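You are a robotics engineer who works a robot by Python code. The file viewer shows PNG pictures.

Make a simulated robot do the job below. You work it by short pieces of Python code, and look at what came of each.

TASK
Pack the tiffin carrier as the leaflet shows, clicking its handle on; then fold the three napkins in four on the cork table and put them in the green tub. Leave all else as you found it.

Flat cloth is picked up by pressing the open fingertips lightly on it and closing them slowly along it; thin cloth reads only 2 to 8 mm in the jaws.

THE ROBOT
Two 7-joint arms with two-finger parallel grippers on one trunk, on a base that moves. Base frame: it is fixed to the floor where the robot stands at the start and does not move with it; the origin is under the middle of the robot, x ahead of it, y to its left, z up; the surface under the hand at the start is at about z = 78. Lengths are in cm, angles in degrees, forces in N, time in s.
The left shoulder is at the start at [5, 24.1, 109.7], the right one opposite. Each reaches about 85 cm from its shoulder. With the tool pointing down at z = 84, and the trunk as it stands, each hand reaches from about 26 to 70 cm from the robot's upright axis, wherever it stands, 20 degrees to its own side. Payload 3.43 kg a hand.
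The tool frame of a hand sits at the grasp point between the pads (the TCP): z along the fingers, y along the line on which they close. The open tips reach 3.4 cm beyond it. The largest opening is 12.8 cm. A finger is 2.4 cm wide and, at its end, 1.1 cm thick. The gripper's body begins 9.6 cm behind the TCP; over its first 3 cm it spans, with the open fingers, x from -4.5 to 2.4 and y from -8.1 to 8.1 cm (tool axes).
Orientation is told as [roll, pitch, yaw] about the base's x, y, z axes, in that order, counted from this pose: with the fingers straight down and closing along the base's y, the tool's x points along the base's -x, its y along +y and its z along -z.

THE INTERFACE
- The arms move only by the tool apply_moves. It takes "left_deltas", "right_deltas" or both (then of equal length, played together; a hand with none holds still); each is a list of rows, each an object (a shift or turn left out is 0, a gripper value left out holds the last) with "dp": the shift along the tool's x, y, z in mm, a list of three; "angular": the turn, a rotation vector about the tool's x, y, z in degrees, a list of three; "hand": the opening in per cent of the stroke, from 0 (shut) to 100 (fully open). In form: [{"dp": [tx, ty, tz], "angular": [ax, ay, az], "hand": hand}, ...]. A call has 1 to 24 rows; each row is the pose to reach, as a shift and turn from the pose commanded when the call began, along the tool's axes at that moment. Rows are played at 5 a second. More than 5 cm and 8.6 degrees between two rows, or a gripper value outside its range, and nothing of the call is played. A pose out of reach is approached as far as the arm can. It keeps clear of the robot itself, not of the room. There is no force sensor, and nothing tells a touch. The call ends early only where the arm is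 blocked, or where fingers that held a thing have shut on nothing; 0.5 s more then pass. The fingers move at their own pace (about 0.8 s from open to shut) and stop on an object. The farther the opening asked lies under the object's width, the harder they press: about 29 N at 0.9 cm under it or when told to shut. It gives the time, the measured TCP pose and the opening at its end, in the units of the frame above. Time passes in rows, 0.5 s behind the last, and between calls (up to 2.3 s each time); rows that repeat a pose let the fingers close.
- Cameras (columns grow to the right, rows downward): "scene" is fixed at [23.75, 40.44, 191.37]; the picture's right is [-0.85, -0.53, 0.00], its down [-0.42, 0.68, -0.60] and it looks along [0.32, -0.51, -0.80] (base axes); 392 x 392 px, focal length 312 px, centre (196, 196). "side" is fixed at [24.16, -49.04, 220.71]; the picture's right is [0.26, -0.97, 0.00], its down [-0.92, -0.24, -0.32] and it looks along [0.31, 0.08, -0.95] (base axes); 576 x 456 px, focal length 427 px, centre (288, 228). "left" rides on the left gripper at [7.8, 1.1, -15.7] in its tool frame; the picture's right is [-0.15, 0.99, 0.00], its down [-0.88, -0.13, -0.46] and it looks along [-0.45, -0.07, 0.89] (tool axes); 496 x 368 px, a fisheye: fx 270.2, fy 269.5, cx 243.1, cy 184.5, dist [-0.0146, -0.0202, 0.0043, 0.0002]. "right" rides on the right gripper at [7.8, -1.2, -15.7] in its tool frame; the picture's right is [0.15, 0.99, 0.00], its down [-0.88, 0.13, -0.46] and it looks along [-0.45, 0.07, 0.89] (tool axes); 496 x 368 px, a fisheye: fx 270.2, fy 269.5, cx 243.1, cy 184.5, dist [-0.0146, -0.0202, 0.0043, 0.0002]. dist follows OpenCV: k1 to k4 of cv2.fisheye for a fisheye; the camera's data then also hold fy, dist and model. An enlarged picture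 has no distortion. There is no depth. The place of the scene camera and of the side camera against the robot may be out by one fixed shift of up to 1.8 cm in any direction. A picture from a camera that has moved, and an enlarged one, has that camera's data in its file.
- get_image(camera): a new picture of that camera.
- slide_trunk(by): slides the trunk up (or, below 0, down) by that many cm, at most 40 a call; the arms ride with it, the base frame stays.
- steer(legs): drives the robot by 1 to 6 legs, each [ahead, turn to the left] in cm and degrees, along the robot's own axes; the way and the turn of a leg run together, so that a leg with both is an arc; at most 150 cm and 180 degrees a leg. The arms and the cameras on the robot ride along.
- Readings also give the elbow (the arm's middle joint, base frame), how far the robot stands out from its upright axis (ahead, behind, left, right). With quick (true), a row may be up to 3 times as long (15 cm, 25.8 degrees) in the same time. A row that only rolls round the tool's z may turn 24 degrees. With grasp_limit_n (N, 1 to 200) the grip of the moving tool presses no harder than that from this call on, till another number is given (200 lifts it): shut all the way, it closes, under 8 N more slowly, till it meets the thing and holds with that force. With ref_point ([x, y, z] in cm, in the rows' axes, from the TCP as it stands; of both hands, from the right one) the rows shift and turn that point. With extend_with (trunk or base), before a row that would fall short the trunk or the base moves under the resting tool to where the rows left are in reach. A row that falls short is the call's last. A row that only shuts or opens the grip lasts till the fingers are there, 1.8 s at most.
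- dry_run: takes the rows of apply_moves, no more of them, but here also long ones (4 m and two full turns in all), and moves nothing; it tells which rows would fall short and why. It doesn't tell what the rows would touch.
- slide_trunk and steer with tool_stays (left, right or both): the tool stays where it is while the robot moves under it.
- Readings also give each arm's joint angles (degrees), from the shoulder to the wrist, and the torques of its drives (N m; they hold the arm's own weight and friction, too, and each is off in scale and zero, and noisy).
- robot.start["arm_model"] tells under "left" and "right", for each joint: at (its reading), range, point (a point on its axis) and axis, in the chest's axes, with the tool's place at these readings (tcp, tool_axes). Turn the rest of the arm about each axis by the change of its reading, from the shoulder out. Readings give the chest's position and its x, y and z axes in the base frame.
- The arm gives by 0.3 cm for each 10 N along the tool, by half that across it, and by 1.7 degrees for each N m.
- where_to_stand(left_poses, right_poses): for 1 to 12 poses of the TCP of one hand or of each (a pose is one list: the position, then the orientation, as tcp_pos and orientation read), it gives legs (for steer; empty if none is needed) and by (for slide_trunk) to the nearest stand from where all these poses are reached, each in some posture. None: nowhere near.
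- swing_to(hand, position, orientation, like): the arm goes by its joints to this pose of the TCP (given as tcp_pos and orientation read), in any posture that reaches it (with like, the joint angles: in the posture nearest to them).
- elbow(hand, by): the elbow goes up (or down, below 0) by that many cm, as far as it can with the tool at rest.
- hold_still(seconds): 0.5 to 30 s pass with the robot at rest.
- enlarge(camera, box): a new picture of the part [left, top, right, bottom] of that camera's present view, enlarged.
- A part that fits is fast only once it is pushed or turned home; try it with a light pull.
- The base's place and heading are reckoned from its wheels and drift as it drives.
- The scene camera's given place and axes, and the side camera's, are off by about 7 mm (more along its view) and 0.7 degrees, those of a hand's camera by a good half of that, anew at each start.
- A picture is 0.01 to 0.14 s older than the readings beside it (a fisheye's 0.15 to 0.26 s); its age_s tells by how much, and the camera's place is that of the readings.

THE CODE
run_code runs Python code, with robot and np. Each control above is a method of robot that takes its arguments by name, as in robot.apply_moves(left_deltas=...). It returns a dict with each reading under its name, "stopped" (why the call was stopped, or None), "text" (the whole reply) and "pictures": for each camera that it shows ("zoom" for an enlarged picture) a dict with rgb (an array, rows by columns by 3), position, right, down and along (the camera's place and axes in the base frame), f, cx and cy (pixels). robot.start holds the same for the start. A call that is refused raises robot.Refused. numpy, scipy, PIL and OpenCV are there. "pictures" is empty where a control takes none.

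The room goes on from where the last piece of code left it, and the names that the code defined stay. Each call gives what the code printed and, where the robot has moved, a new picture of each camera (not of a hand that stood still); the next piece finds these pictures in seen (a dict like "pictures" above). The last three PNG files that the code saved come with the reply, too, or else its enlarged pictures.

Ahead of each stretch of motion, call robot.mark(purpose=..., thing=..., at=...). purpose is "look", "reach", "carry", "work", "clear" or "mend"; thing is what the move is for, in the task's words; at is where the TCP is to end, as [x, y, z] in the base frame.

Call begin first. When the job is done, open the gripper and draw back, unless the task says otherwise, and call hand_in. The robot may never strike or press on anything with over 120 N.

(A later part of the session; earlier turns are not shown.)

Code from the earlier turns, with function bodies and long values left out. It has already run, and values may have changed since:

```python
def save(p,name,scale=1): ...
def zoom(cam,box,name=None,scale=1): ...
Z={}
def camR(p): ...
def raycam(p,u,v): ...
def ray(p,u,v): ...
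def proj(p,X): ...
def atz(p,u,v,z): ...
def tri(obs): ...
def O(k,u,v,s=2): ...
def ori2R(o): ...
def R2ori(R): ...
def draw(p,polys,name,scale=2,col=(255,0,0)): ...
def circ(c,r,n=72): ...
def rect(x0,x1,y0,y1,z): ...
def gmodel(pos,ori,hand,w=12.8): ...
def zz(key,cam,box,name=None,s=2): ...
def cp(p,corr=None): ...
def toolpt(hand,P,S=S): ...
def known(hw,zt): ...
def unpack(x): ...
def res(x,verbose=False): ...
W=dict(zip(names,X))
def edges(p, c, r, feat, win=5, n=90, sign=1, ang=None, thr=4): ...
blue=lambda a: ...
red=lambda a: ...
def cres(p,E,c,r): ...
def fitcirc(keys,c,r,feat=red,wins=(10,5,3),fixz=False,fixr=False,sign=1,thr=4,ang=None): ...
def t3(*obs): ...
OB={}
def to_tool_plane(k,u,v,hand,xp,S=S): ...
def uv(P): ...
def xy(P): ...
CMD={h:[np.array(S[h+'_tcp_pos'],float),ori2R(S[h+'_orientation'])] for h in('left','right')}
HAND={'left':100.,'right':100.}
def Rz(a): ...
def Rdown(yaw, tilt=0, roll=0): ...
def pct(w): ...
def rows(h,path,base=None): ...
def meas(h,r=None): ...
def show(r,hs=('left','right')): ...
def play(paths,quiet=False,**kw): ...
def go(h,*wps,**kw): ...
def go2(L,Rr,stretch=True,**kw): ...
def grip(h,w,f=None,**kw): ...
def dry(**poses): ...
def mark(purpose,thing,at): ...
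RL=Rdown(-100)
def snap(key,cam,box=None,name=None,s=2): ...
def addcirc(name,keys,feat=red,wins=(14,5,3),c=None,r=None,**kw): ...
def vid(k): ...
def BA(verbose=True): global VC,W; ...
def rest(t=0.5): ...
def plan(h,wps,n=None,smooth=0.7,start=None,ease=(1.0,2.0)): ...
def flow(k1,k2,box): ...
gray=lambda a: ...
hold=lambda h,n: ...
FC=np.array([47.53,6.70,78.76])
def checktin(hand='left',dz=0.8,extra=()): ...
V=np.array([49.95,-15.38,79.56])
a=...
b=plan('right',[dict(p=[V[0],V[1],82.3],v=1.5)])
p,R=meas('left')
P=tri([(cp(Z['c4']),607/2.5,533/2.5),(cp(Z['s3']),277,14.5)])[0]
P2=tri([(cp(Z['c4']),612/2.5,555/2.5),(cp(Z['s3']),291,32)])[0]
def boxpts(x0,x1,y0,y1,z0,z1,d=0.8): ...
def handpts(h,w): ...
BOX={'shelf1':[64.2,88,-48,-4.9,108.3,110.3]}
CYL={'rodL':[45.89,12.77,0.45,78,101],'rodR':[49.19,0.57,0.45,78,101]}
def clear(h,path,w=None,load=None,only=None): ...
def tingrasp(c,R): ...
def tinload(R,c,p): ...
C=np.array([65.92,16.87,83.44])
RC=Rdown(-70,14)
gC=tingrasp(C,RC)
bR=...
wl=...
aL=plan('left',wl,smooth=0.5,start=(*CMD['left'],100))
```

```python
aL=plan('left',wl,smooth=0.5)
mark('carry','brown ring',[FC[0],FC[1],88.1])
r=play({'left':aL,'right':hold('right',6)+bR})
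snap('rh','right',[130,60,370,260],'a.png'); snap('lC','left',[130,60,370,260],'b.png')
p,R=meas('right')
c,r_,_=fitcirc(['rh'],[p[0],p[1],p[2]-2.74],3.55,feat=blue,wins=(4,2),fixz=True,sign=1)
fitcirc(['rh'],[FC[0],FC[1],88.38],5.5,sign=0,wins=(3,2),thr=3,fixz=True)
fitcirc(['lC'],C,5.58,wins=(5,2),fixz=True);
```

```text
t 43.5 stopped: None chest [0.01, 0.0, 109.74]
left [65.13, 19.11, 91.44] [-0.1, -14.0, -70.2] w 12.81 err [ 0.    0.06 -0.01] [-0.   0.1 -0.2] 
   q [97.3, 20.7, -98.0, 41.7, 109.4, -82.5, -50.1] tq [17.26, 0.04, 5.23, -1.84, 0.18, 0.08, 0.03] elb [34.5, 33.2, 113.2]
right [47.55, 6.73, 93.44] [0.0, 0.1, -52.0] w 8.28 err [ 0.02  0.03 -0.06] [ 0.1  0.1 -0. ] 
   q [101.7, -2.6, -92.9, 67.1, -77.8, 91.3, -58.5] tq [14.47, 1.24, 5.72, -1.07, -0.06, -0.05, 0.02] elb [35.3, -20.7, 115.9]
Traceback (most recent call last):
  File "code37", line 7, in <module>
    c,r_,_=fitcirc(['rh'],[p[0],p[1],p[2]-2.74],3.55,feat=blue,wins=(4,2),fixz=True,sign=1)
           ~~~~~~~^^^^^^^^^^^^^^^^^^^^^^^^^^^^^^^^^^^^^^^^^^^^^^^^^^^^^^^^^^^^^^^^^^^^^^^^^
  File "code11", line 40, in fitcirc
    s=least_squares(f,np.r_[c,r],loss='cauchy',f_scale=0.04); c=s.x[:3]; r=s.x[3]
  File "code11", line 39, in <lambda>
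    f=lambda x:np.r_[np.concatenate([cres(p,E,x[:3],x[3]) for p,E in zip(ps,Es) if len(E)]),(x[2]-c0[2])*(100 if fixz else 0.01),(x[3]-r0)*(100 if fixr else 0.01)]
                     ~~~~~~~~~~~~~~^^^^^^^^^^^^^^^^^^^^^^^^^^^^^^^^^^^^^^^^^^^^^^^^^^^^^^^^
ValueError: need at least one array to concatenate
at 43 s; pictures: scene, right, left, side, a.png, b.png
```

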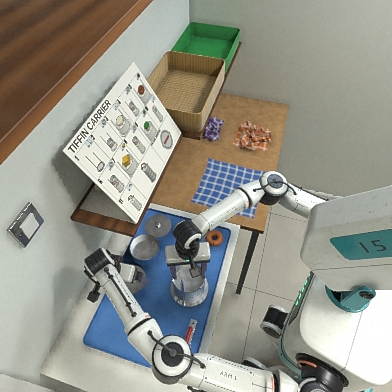

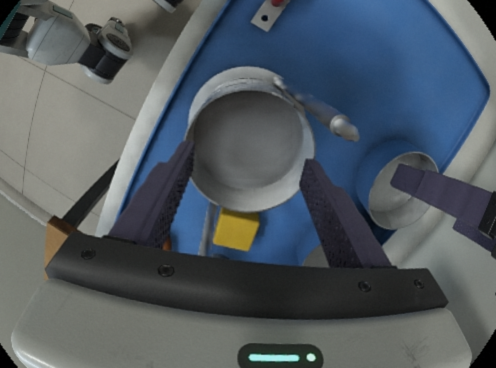

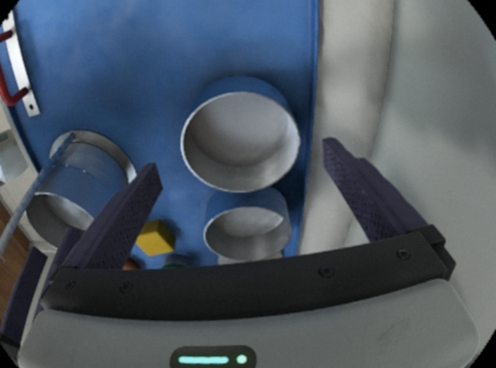

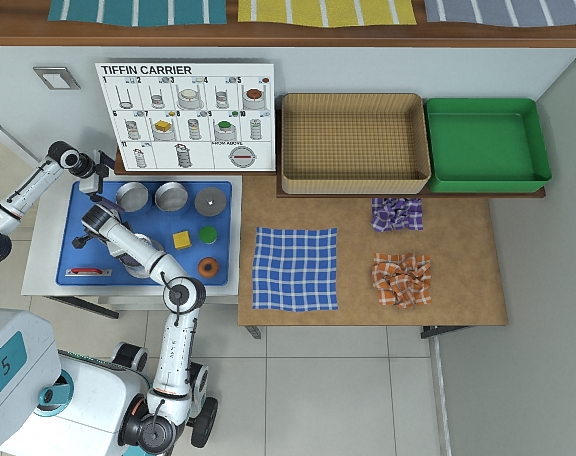

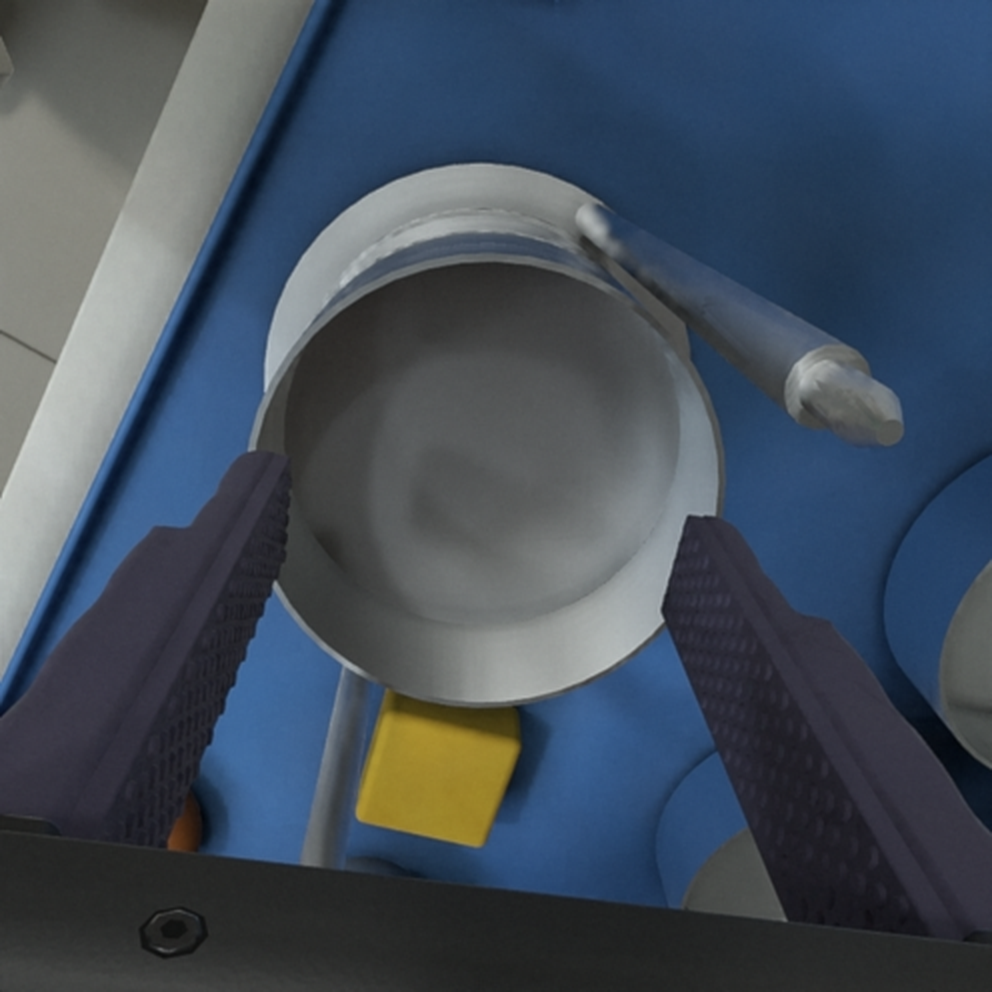

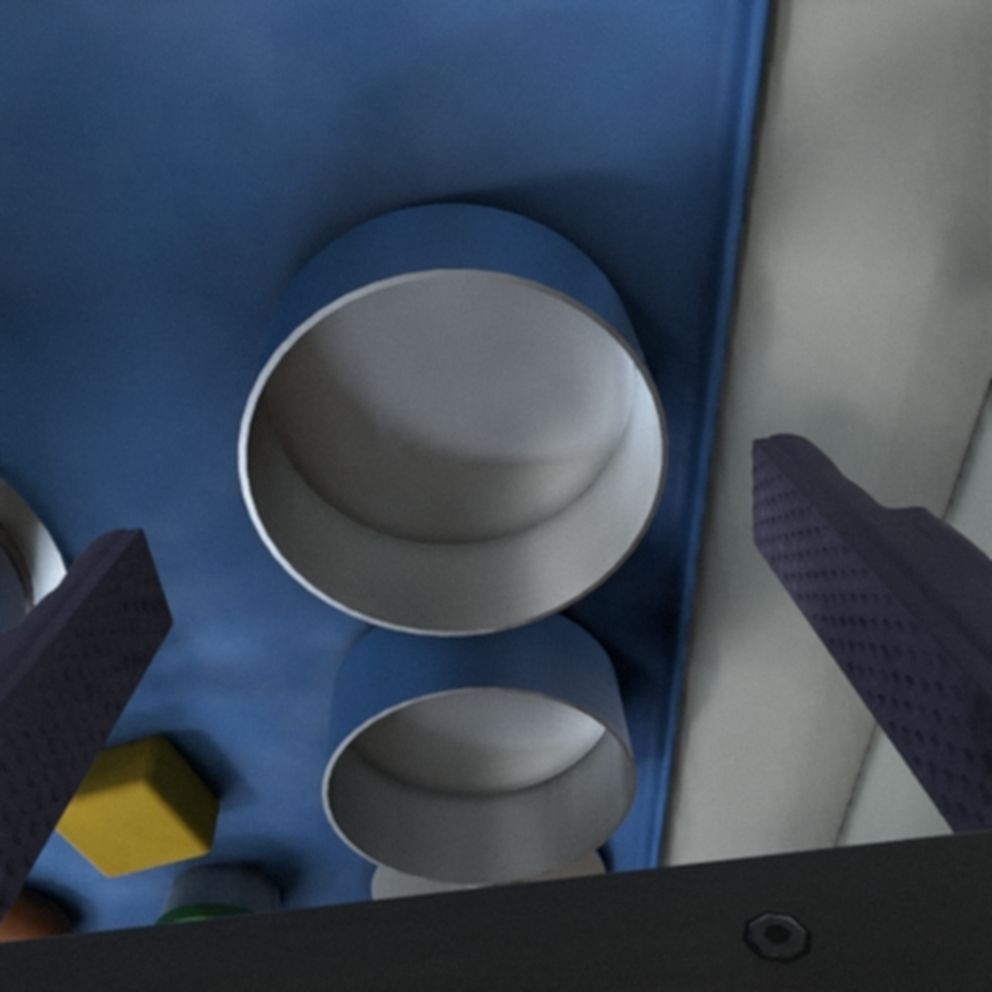

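```python
_plan=plan
def plan(h,wps,**kw):
    out=_plan(h,wps,**kw)
    if not any('w' in w for w in wps): out=[(p,R,None) for p,R,g in out]
    return out
_play=play
def play(paths,**kw):
    res={}
    for h,v in paths.items():
        g=HAND[h]; o=[]
        for p,R,gg in v:
            g=g if gg is None else gg; o.append((p,R,g))
        res[h]=o
    return _play(res,**kw)
hold=lambda h,n:[(CMD[h][0].copy(),CMD[h][1].copy(),None)]*n
_clear=clear
def clear(h,path,w=None,**kw):
    g=HAND[h]; o=[]
    for p,R,gg in path:
        g=g if gg is None else gg; o.append((p,R,g))
    return _clear(h,o,w,**kw)
snap('sv','side',[150,220,245,295],'a.png'); snap('cv','scene',[180,210,250,280])
OB['vada']=fitcirc(['sv','cv'],[49.95,-15.35,79.56],3.58,feat=blue,wins=(5,3),fixz=True)[:2]
fitcirc(['rh'],[FC[0],FC[1],88.38],5.5,sign=0,wins=(3,2),thr=3,fixz=True)
fitcirc(['lC'],C,5.58,wins=(5,2),fixz=True);fitcirc(['lC'],*OB['D'],wins=(5,2),fixz=True);
```

```text
['sv', 'cv'] [ 49.91 -15.23  79.56] 3.574 [(90, 0.015), (58, 0.056)]
['rh'] [47.48  6.75 88.38] 5.391 [(53, 0.017)]
['lC'] [65.88 16.65 83.44] 5.528 [(81, 0.02)]
['lC'] [69.52  3.67 83.44] 5.616 [(55, 0.014)]
at 43 s; pictures: a.png
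```

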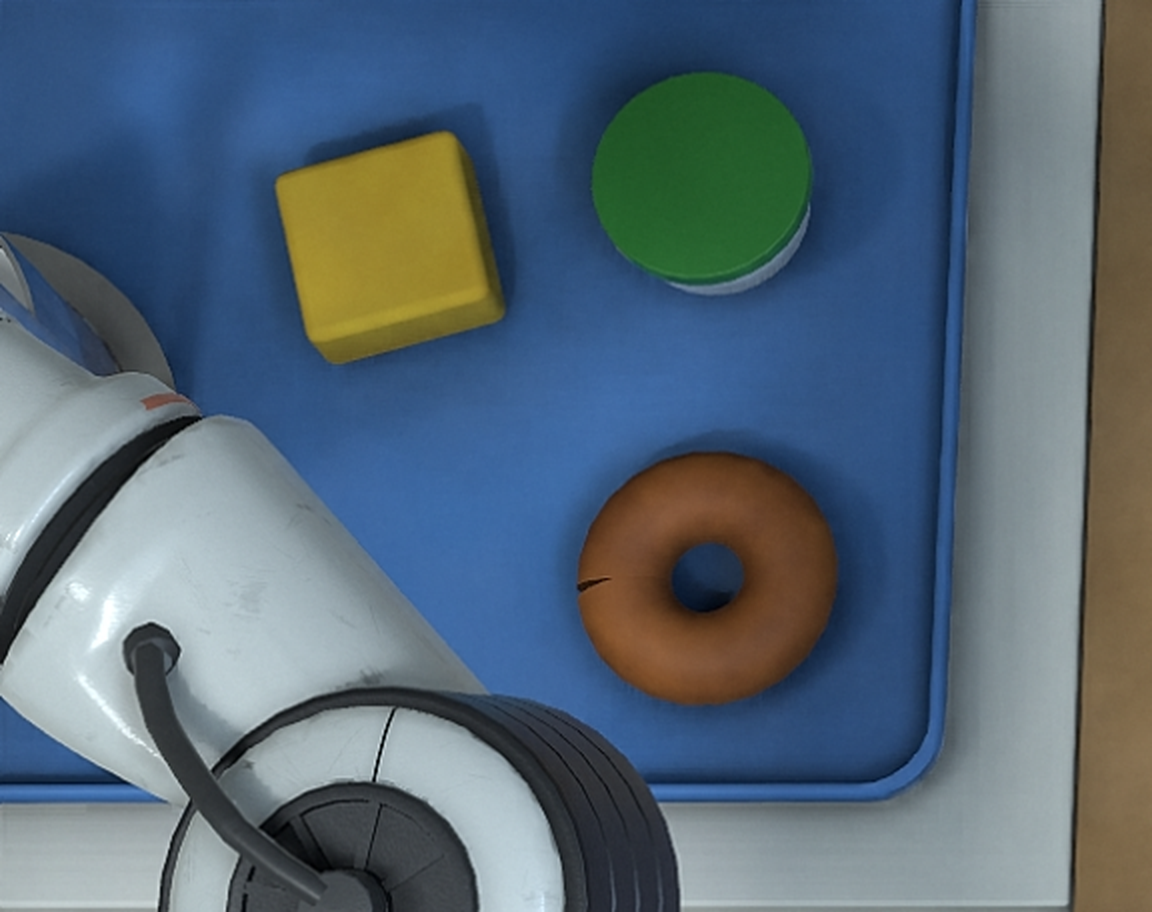

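```python
V=np.array([49.95,-15.33,79.56]); C=np.array([65.9,16.75,83.44]); gC=tingrasp(C,RC)
a=plan('right',[dict(p=[FC[0],FC[1],104.8],v=4),dict(p=[48,3,106.5]),dict(p=[49.2,-9,105.5]),dict(p=[V[0],V[1],97]),dict(p=[V[0],V[1],87],v=4),dict(p=[V[0],V[1],82.3],v=2)],smooth=0.5)
b=plan('left',[dict(p=gC,v=1.8)])
clear('right',a); clear('left',b)
mark('mend','brown ring',[V[0],V[1],82.3])
r=play({'right':a,'left':hold('left',len(a)-len(b))+b})
r=grip('right',0,4)
mark('reach','third tin',gC)
r=grip('left',0,15)
```

```text
right 16 {'shelf1': (9.5, 0), 'rodL': (4.3, 0), 'rodR': (2.2, 5)}
left 6 {'shelf1': (4.5, 5), 'rodL': (11.6, 2)}
t 47.0 stopped: None chest [0.0, 0.0, 109.72]
right [49.94, -15.36, 82.21] [0.0, 0.1, -52.0] w 8.28 err [-0.01 -0.03 -0.09] [ 0.1  0.1 -0. ] 
   q [91.0, 32.8, -98.4, 90.0, -89.1, 82.1, -70.9] tq [14.09, 0.0, 6.58, -0.23, -0.09, -0.11, -0.03] elb [32.1, -39.2, 109.9]
left [65.76, 17.2, 84.12] [-0.2, -14.0, -70.2] w 12.81 err [ 0.03 -0.03 -0.06] [-0.1  0.2 -0.2] 
   q [89.6, 17.1, -97.1, 38.1, 106.5, -76.4, -51.2] tq [18.15, 1.0, 4.71, -1.23, 0.16, 0.12, 0.07] elb [35.2, 31.4, 109.3]
t 49.4 stopped: None chest [0.0, 0.0, 109.72]
right [49.92, -15.34, 82.31] [0.0, 0.1, -52.0] w 6.84 err [-0.03 -0.01  0.01] [ 0.1  0.1 -0. ] 
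   q [91.1, 32.8, -98.3, 90.1, -89.0, 82.2, -70.9] tq [14.21, -0.72, 6.44, -0.13, -0.03, -0.04, -0.1] elb [32.1, -39.3, 109.9]
t 50.8 stopped: None chest [0.0, 0.0, 109.72]
left [65.68, 17.19, 84.17] [-0.1, -14.1, -70.1] w 11.21 err [-0.05 -0.04 -0.01] [-0.1  0.1 -0.1] 
   q [89.7, 17.5, -97.1, 38.9, 106.3, -76.3, -50.6] tq [17.74, 0.62, 4.61, -1.83, 0.17, 0.0, 0.02] elb [35.2, 31.5, 109.3]
at 51 s; pictures: scene, right, left, side
```

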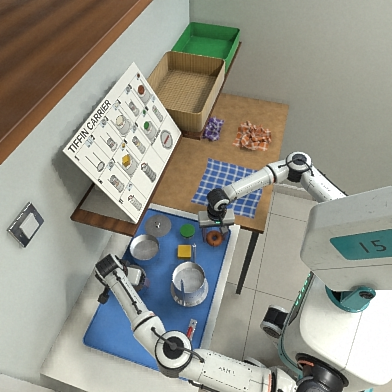

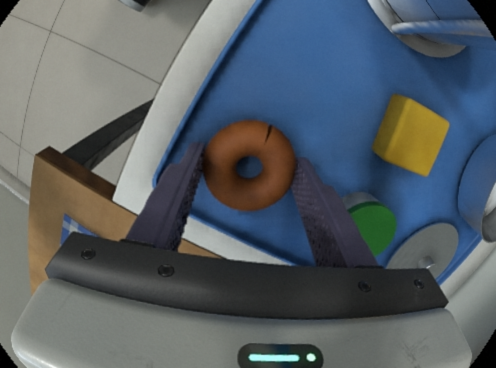

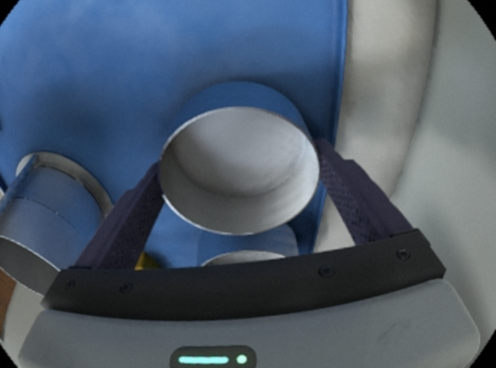

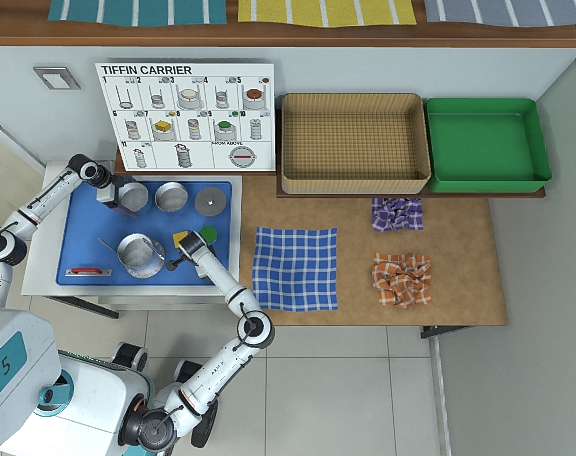

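```python
mark('carry','brown ring',[FC[0],FC[1],88.1])
r=go('right',dict(p=[V[0],V[1],92],v=3.2),dict(p=[49.3,-10,104],v=4),dict(p=[48.4,-3.5,107.2],v=3.8),dict(p=[FC[0],4.2,107.2],v=3.5),dict(p=[FC[0],FC[1],104.5],v=3),dict(p=[FC[0],FC[1],94],v=3),dict(p=[FC[0],FC[1],89],v=1.8),dict(p=[FC[0],FC[1],88.07],v=0.7),smooth=0.5)
snap('rh','right',[130,60,370,260],'a.png')
```

```text
t 55.3 stopped: None chest [0.0, 0.0, 109.71]
right [47.56, 6.72, 88.1] [0.0, 0.1, -52.0] w 6.8 err [0.03 0.02 0.03] [ 0.1  0.1 -0. ] 
   q [97.5, -2.3, -97.0, 68.8, -80.3, 85.9, -57.7] tq [14.39, -0.23, 5.98, -1.26, -0.2, -0.12, 0.01] elb [35.7, -20.9, 113.5]
at 55 s; pictures: scene, right, side, a.png
```

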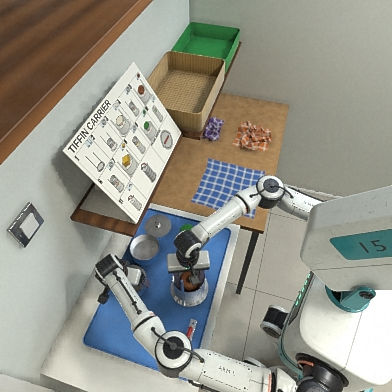

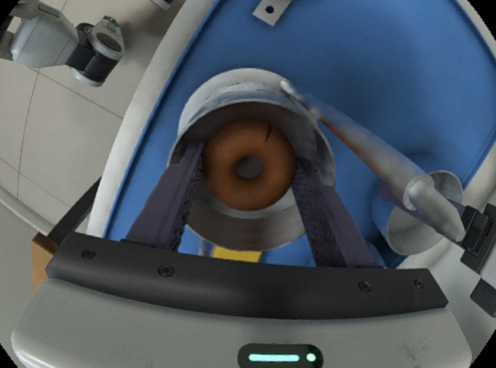

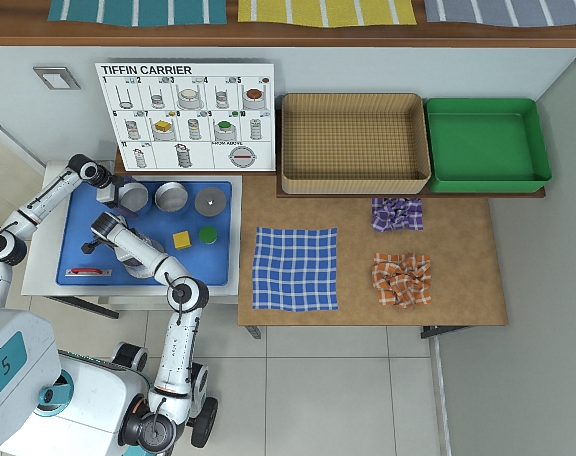

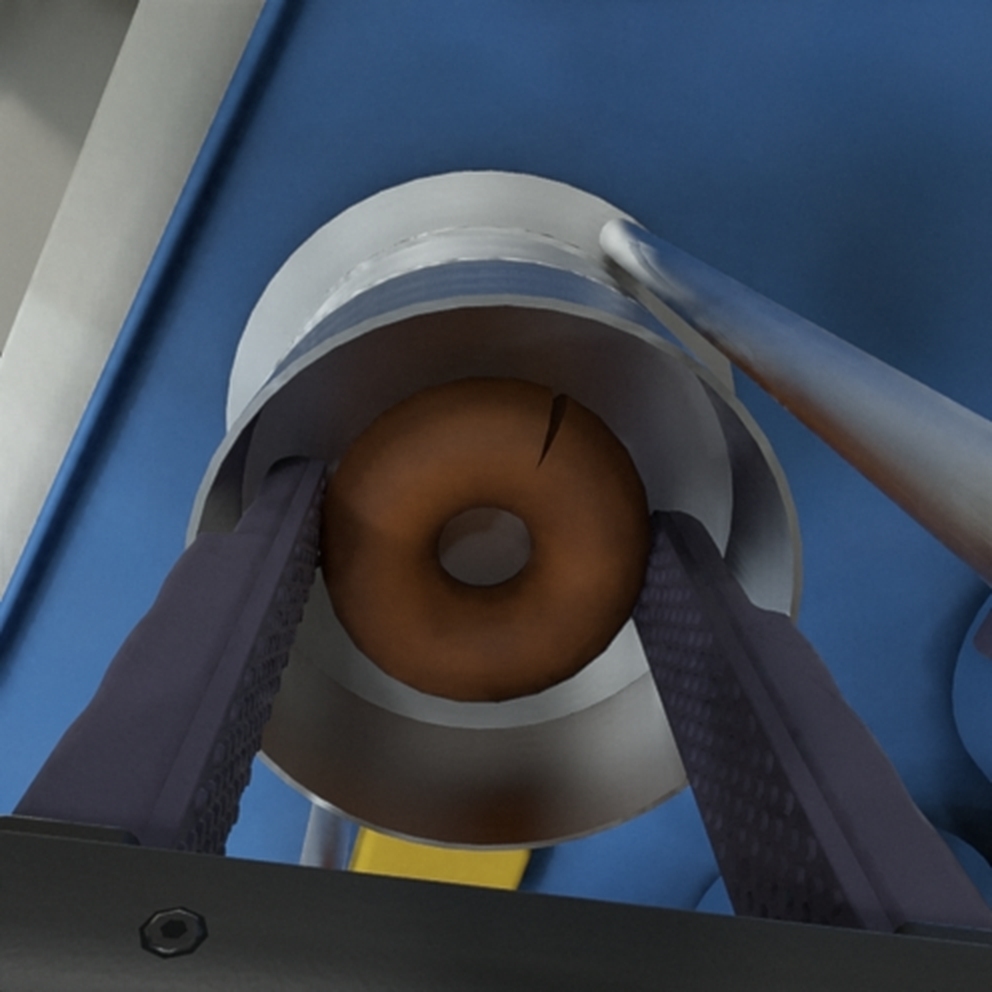

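```python
mark('clear','brown ring',[FC[0],FC[1],105])
r=grip('right',7.7)
from scipy.spatial import cKDTree
def between(a,b,wa,wb):
    N=max(len(a),len(b)); a=a+[a[-1]]*(N-len(a)); b=b+[b[-1]]*(N-len(b))
    Ha,Hb=handpts('left',wa),handpts('right',wb)
    d=[cKDTree(p+Ha@R.T).query(q+Hb@Q.T)[0].min() for (p,R,_),(q,Q,_) in zip(a,b)]
    print('hands',np.round(d,0))
Y=np.array([56.59,-3.67,80.9]); RY=Rdown(31)
pL,RLm=meas('left'); offC=pL-np.array([65.86,16.72,83.44]); print(offC)
top=np.array([FC[0],FC[1],107.3])+offC
a=plan('left',[dict(p=gC+[-0.3,0.3,5],v=2.5),dict(p=[59,20,99]),dict(p=[54.5,19,107.5]),dict(p=[51,14,109],v=3.5),dict(p=top,v=3.2)])
b=plan('right',[dict(p=[FC[0],FC[1],92.5],v=2.2),dict(p=[FC[0],FC[1],105],v=4),dict(p=[48.5,2,106.5],R=Rdown(-45)),dict(p=[52,-8,106],R=Rdown(-15)),dict(p=[55.5,-11,99],R=RY,w=6.8)],smooth=0.5)
a=hold('left',7)+a
clear('left',a,w=11.2,load=tinload(RC,C,gC)); clear('right',b); between(a,b,11.2,7.7)
between([(top-[0,0,z],RC,0) for z in range(0,16,2)],[b[-1]],12.8,6.8)
```

```text
t 56.0 stopped: None chest [0.0, 0.0, 109.71]
right [47.55, 6.72, 88.09] [0.0, 0.1, -52.0] w 7.71 err [0.02 0.02 0.02] [ 0.1  0.1 -0. ] 
   q [97.5, -2.3, -97.0, 68.8, -80.3, 85.9, -57.7] tq [15.38, 0.13, 5.66, -0.8, -0.05, 0.0, -0.02] elb [35.7, -20.9, 113.5]
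[-0.17  0.48  0.73]
left 20 {'shelf1': (4.5, 0), 'rodL': (4.0, 15), 'rodR': (7.7, 19), 'load-shelf1': (5.4, 14), 'load-rodL': (1.3, 19), 'load-rodR': (1.3, 19)}
right 18 {'shelf1': (8.6, 17), 'rodL': (2.9, 0), 'rodR': (1.1, 0)}
hands [ 8.  8.  9.  9. 10. 11. 13. 14. 16. 17. 19. 20. 20. 19. 19. 17. 16. 14. 13. 12.]
hands [12. 12. 11. 11. 11. 11. 11. 12.]
at 56 s; pictures: scene, right, side
```

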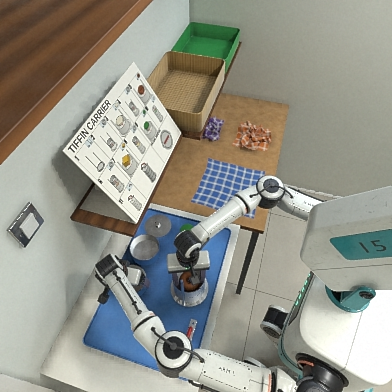

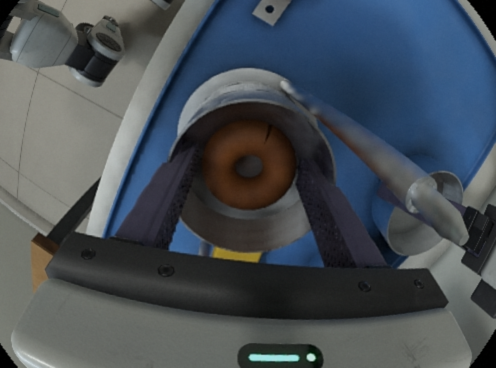

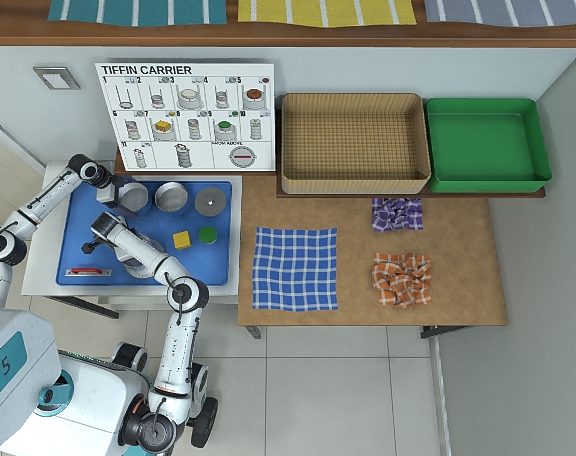

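```python
b=plan('right',[dict(p=[FC[0],FC[1],92.5],v=2.2),dict(p=[FC[0],FC[1],105],v=4),dict(p=[48.5,2,106.5],R=Rdown(-45)),dict(p=[52,-6,106],R=Rdown(-18)),dict(p=[55.5,-8.5,99],R=Rdown(18),w=6.8)],smooth=0.5)
clear('right',b); between([(top-[0,0,z],RC,0) for z in range(0,16,2)],[b[-1]],12.8,6.8)
d=dry(right=[(p,R) for p,R,g in b]+[([Y[0],Y[1],90],RY),([Y[0],Y[1],82.5],RY)])
if 'every row' in d['text']:
    mark('carry','third tin',np.array([FC[0],FC[1],92.88])+offC)
    r=play({'left':a,'right':b}); rest()
    c=checktin(dz=0.7)
```

```text
right 16 {'shelf1': (8.2, 15), 'rodL': (2.9, 0), 'rodR': (1.1, 0)}
hands [10. 10.  9.  9.  9.  9.  9. 10.]
every row is in reach
t 60.5 stopped: None chest [0.01, -0.0, 109.69]
left [47.33, 7.17, 108.02] [0.0, -14.0, -70.0] w 11.21 err [-0.03 -0.01 -0.01] [-0. -0. -0.] 
   q [119.1, 28.3, -92.0, 86.8, 117.5, -89.1, -8.8] tq [13.2, 0.79, 7.05, -2.96, 0.09, 0.25, 0.07] elb [29.7, 37.0, 123.4]
right [55.47, -8.52, 99.02] [-0.1, -0.1, 17.9] w 7.03 err [-0.03 -0.02  0.02] [-0.1 -0.1 -0.1] 
   q [104.7, 13.8, -90.5, 62.1, -78.8, 99.2, -148.8] tq [16.22, -0.03, 5.67, -1.21, -0.11, -0.08, -0.05] elb [34.6, -29.6, 117.4]
['lh', 'sh'] [ 47.37   7.06 107.3 ] 5.545 [(16, 0.031), (16, 0.022)]
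tin in tool [ 0.08 -0.02  0.68] tcp [ 47.36   7.15 107.98]
at 61 s; pictures: scene, right, left, side, a.png, b.png
```

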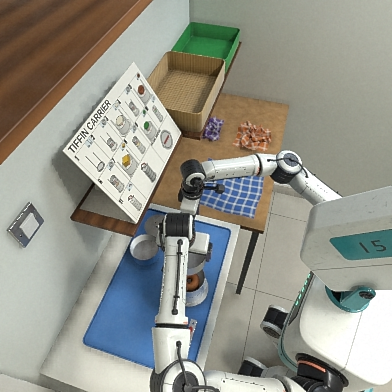

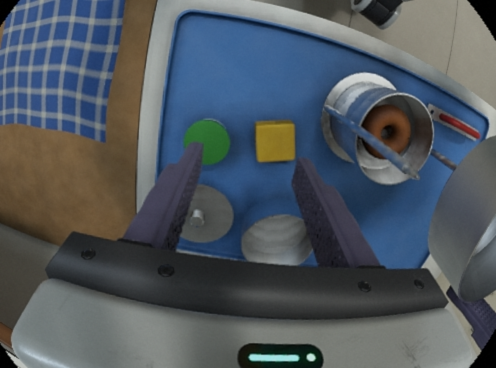

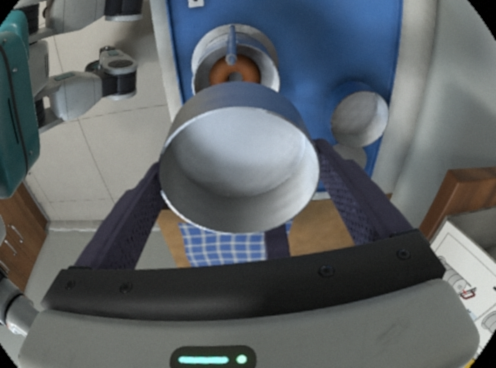

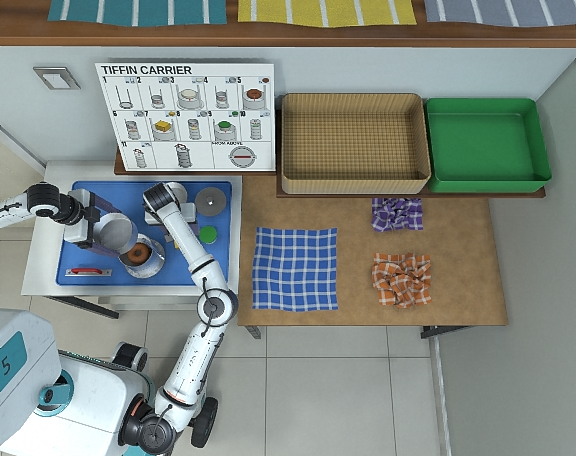

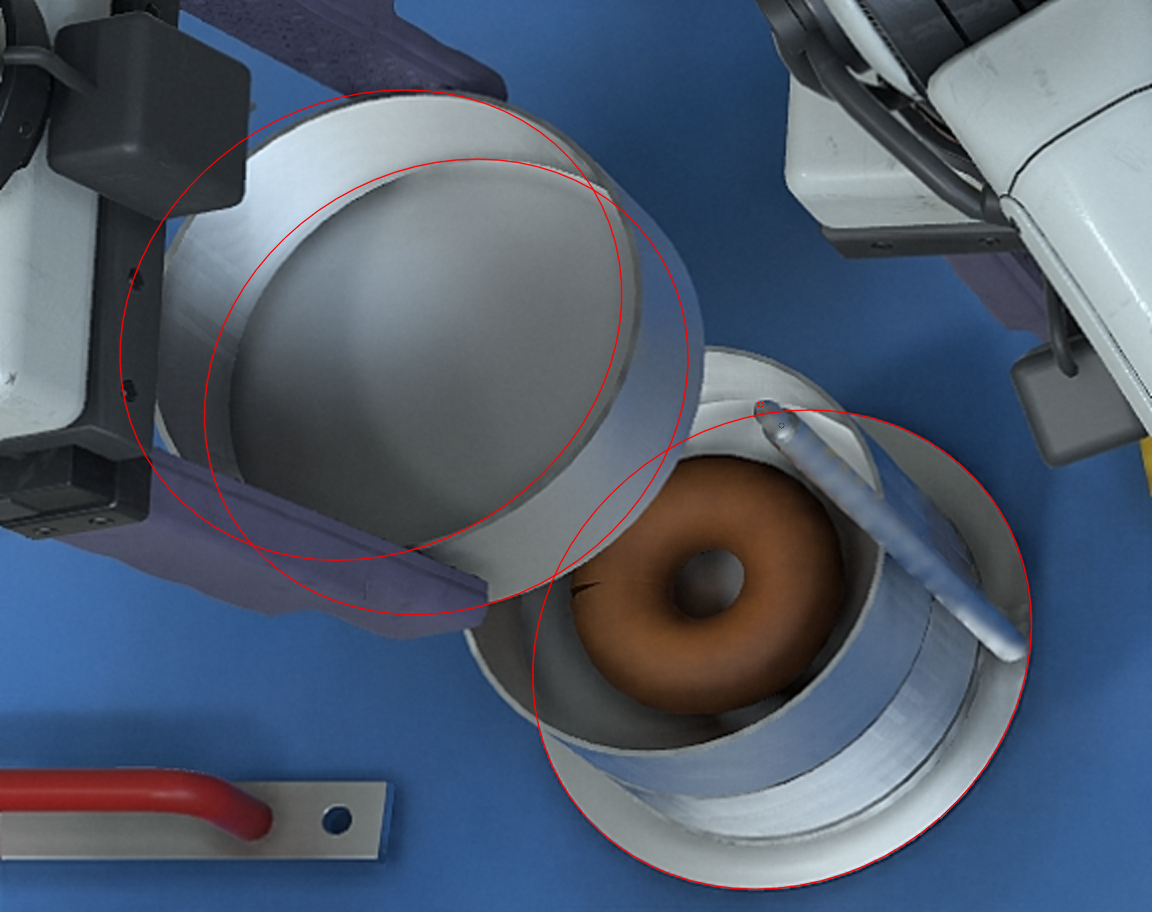

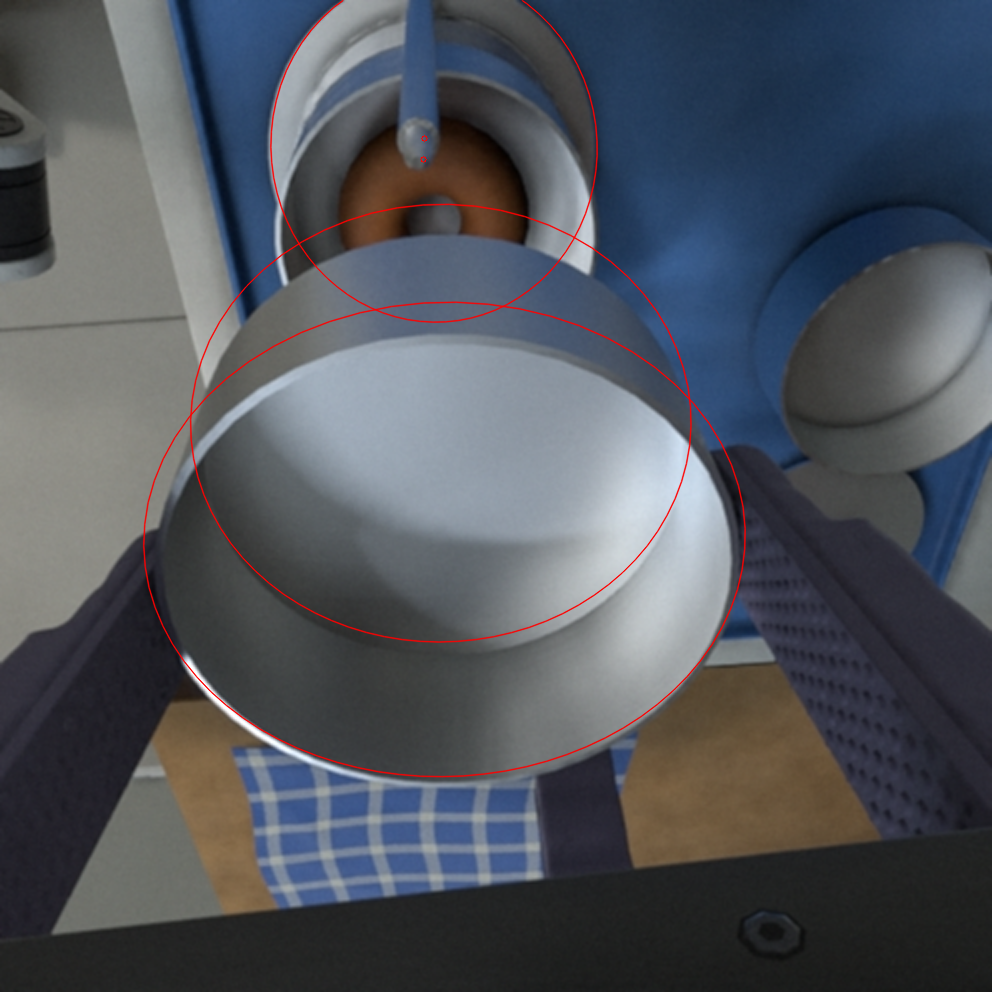

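```python
def checktin(c0,hand='left',new=True):
    if new: snap('lh',hand,[130,50,370,270]); snap('sh','side',[80,205,175,280])
    p,R=meas(hand)
    c,r_,_=fitcirc(['lh','sh'],c0,5.53,sign=0,wins=(4,3,2),thr=3)
    print('tin in tool',R.T@(c-p),'tcp',p)
    draw(cp(Z['sh']),[circ(c,5.57),circ(c-[0,0,4.5],5.57),W['tipR'],W['shR'],circ(*OB['base'])],'a.png')
    draw(cp(Z['lh']),[circ(c,5.57),circ(c-[0,0,4.5],5.57),W['tipL'],W['shL'],circ(*OB['base'])],'b.png')
    return c
c=checktin([47.53,6.68,107.25],new=False)
fitcirc(['lh'],[FC[0],FC[1],88.38],5.55,sign=0,wins=(3,2),thr=3,fixz=True,ang=(20,190))
print(atz(cp(Z['lh']),418/2,137/2,W['shL'][2]),W['shL'])
```

```text
['lh', 'sh'] [ 47.47   6.63 107.19] 5.496 [(63, 0.014), (52, 0.014)]
tin in tool [-0.32 -0.08  0.89] tcp [ 47.36   7.15 107.98]
['lh'] [47.57  6.57 88.38] 5.601 [(55, 0.005)]
[45.78 12.74 99.22] [45.91 12.75 99.22]
at 61 s; pictures: a.png, b.png
```

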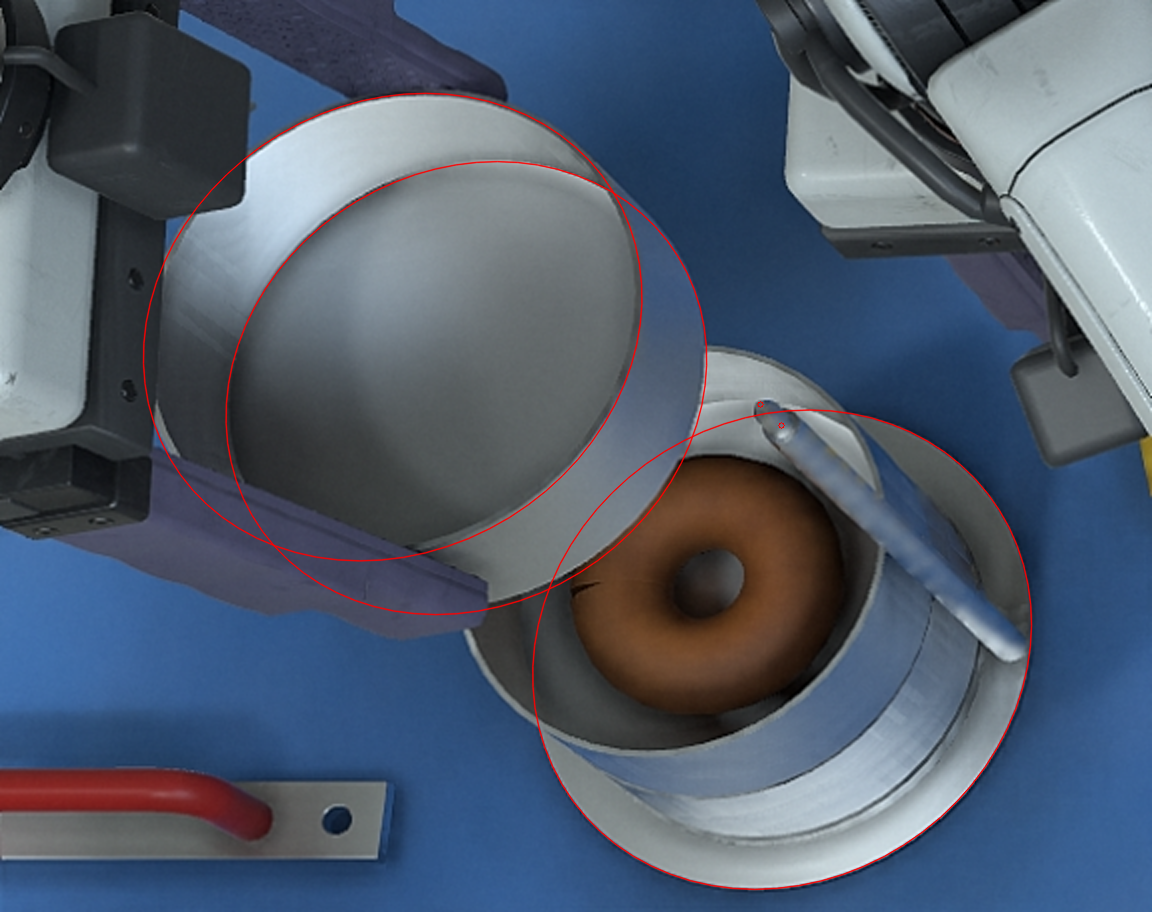

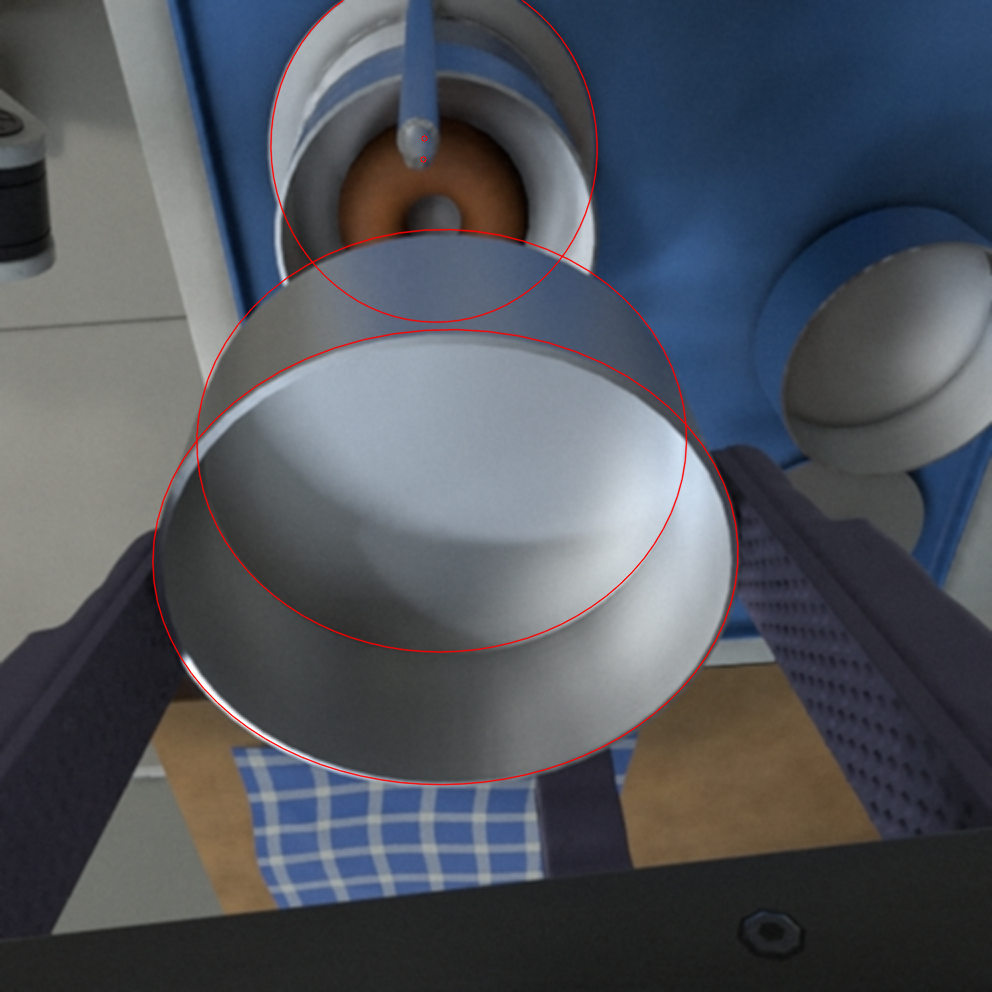

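```python
x,y=47.35,7.21
r=go('left',dict(p=[x,y,103.5],v=1.6),dict(p=[x,y,95.0],v=2.4),dict(p=[x,y,93.42],v=0.5))
snap('sh','side',[95,205,190,280],'a.png',2); snap('rs','right',[300,50,460,210],'b.png',2)
```

```text
t 63.5 stopped: None chest [-0.01, 0.0, 109.82]
left [47.34, 7.2, 93.54] [-0.1, -14.0, -70.0] w 11.21 err [-0.01 -0.01  0.12] [-0.   0.1 -0. ] 
   q [107.0, 32.3, -99.9, 99.3, 105.3, -73.2, -4.9] tq [11.83, -0.24, 6.78, -2.45, 0.01, 0.03, -0.02] elb [31.2, 39.0, 117.5]
at 64 s; pictures: scene, left, side, a.png, b.png
```

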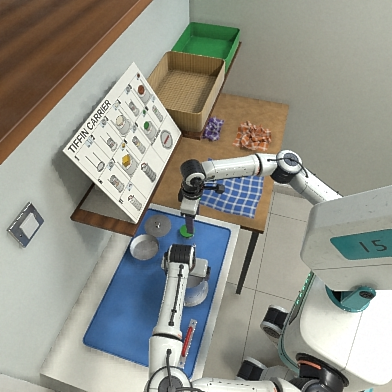

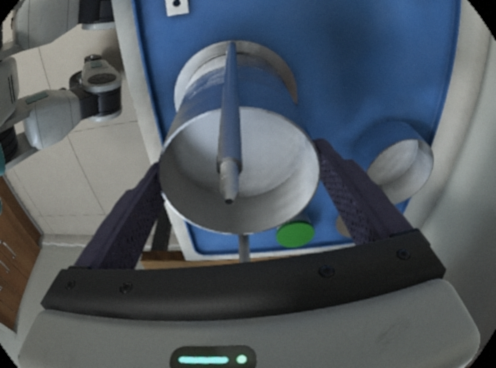

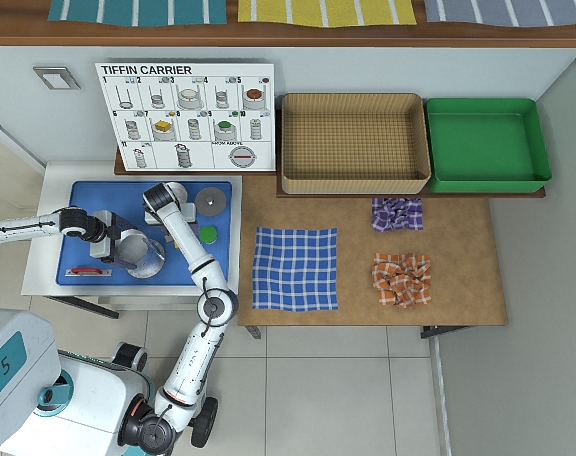

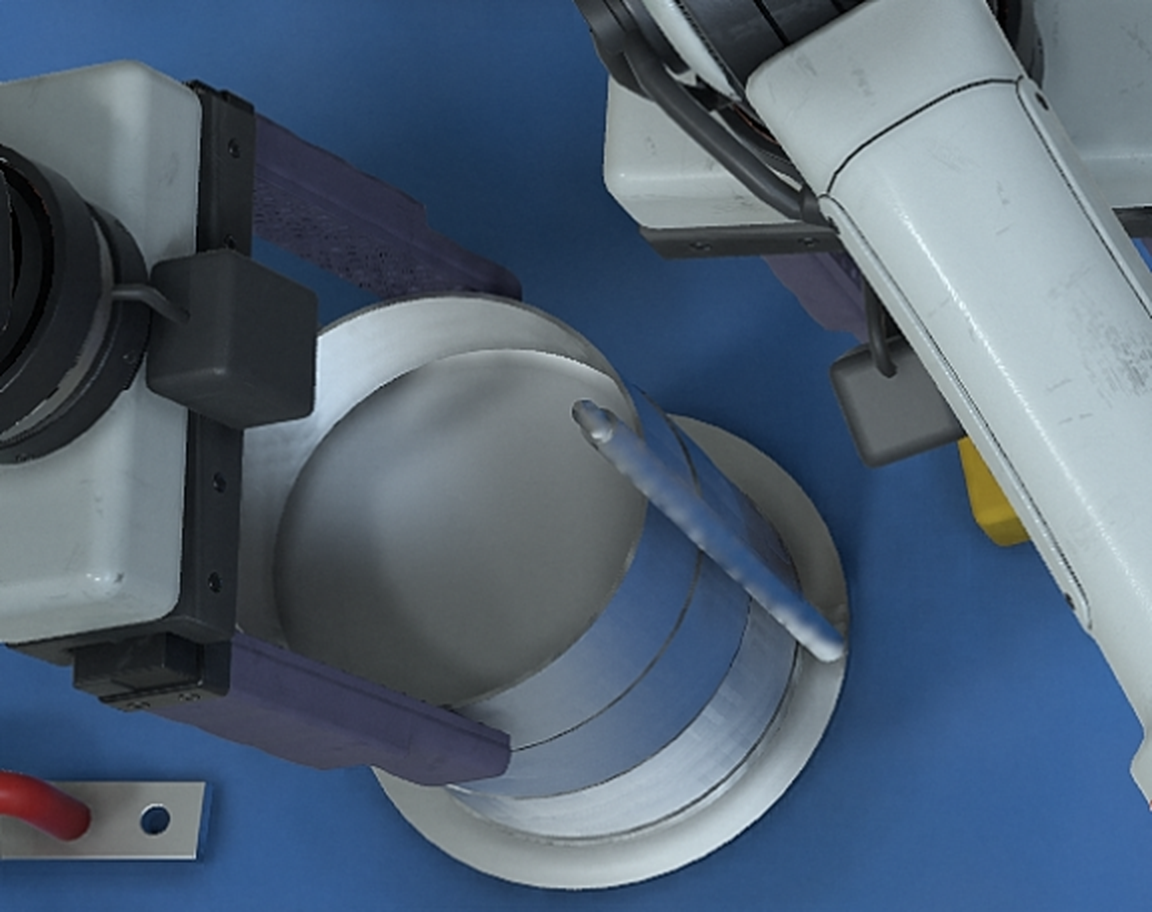

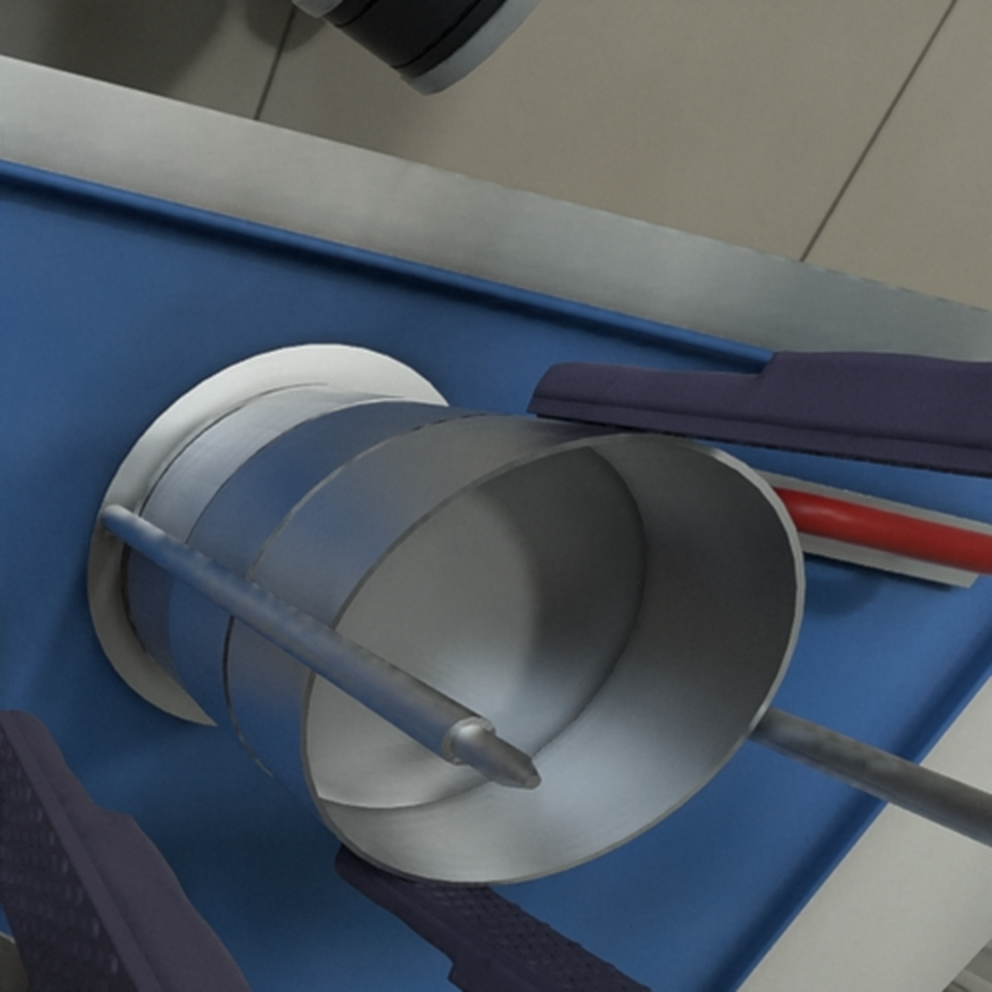

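```python
CYL['stack']=[47.53,6.7,5.6,78,92.9]
snap('rY','right',[180,90,330,240])
print(fitcirc(['rY'],*OB['green'],feat=lambda a:a[...,2]-a[...,1],wins=(4,3),fixz=True)[0])
mark('clear','third tin',[39.5,32,100])
grip('left',12.8,quiet=True)
a=plan('left',[dict(p=[46.7,9.2,98.5],v=3),dict(p=[43.5,19,104.5],R=Rdown(-72,10)),dict(p=[39.5,32,100],R=Rdown(-74.8),w=5)])
b=plan('right',[dict(p=[Y[0]+0.3,Y[1]-0.4,92],R=RY,v=3),dict(p=[Y[0],Y[1],86.5],v=2.5)])
clear('left',a); clear('right',b+[(np.array([Y[0],Y[1],82.5]),RY,None)]); between(a,hold('right',3)+b,12.8,7)
mark('reach','yellow block',[Y[0],Y[1],82.5])
r=play({'left':a,'right':hold('right',3)+b})
snap('rY','right',[130,60,370,260])
yq=np.array([Y+Rz(31)@[sx*2.55,sy*2.55,0] for sx,sy in((1,1),(1,-1),(-1,-1),(-1,1),(1,1))])
draw(cp(Z['rY']),[yq],'a.png')
```

```text
['rY'] [ 60.48 -11.81  81.25] 3.056 [(76, 0.026)]
[ 60.48 -11.81  81.25]
left 10 {'shelf1': (9.2, 1), 'rodL': (2.4, 0), 'rodR': (7.5, 0), 'stack': (0.8, 0)}
right 8 {'shelf1': (4.7, 5), 'rodR': (1.5, 5), 'stack': (1.4, 7)}
hands [10. 11. 13. 15. 18. 20. 23. 26. 28. 29.]
t 66.8 stopped: None chest [0.0, -0.0, 109.71]
left [39.43, 31.97, 99.97] [-0.1, 0.2, -74.7] w 9.5 err [-0.07 -0.03 -0.03] [0.2 0.1 0.1] 
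   q [119.1, 65.7, -98.7, 110.7, 107.6, -102.6, -28.7] tq [8.84, -2.13, 7.01, -2.52, -0.07, -0.07, 0.04] elb [17.9, 51.6, 116.5]
right [56.59, -3.68, 86.48] [0.1, 0.0, 30.9] w 7.03 err [-0.   -0.01 -0.02] [ 0.1  0.1 -0.1] 
   q [92.8, 6.4, -94.7, 57.2, -85.2, 87.8, -160.3] tq [16.69, -0.03, 5.2, -0.7, -0.11, 0.0, -0.03] elb [36.0, -25.6, 111.1]
at 67 s; pictures: scene, right, left, side, a.png
```

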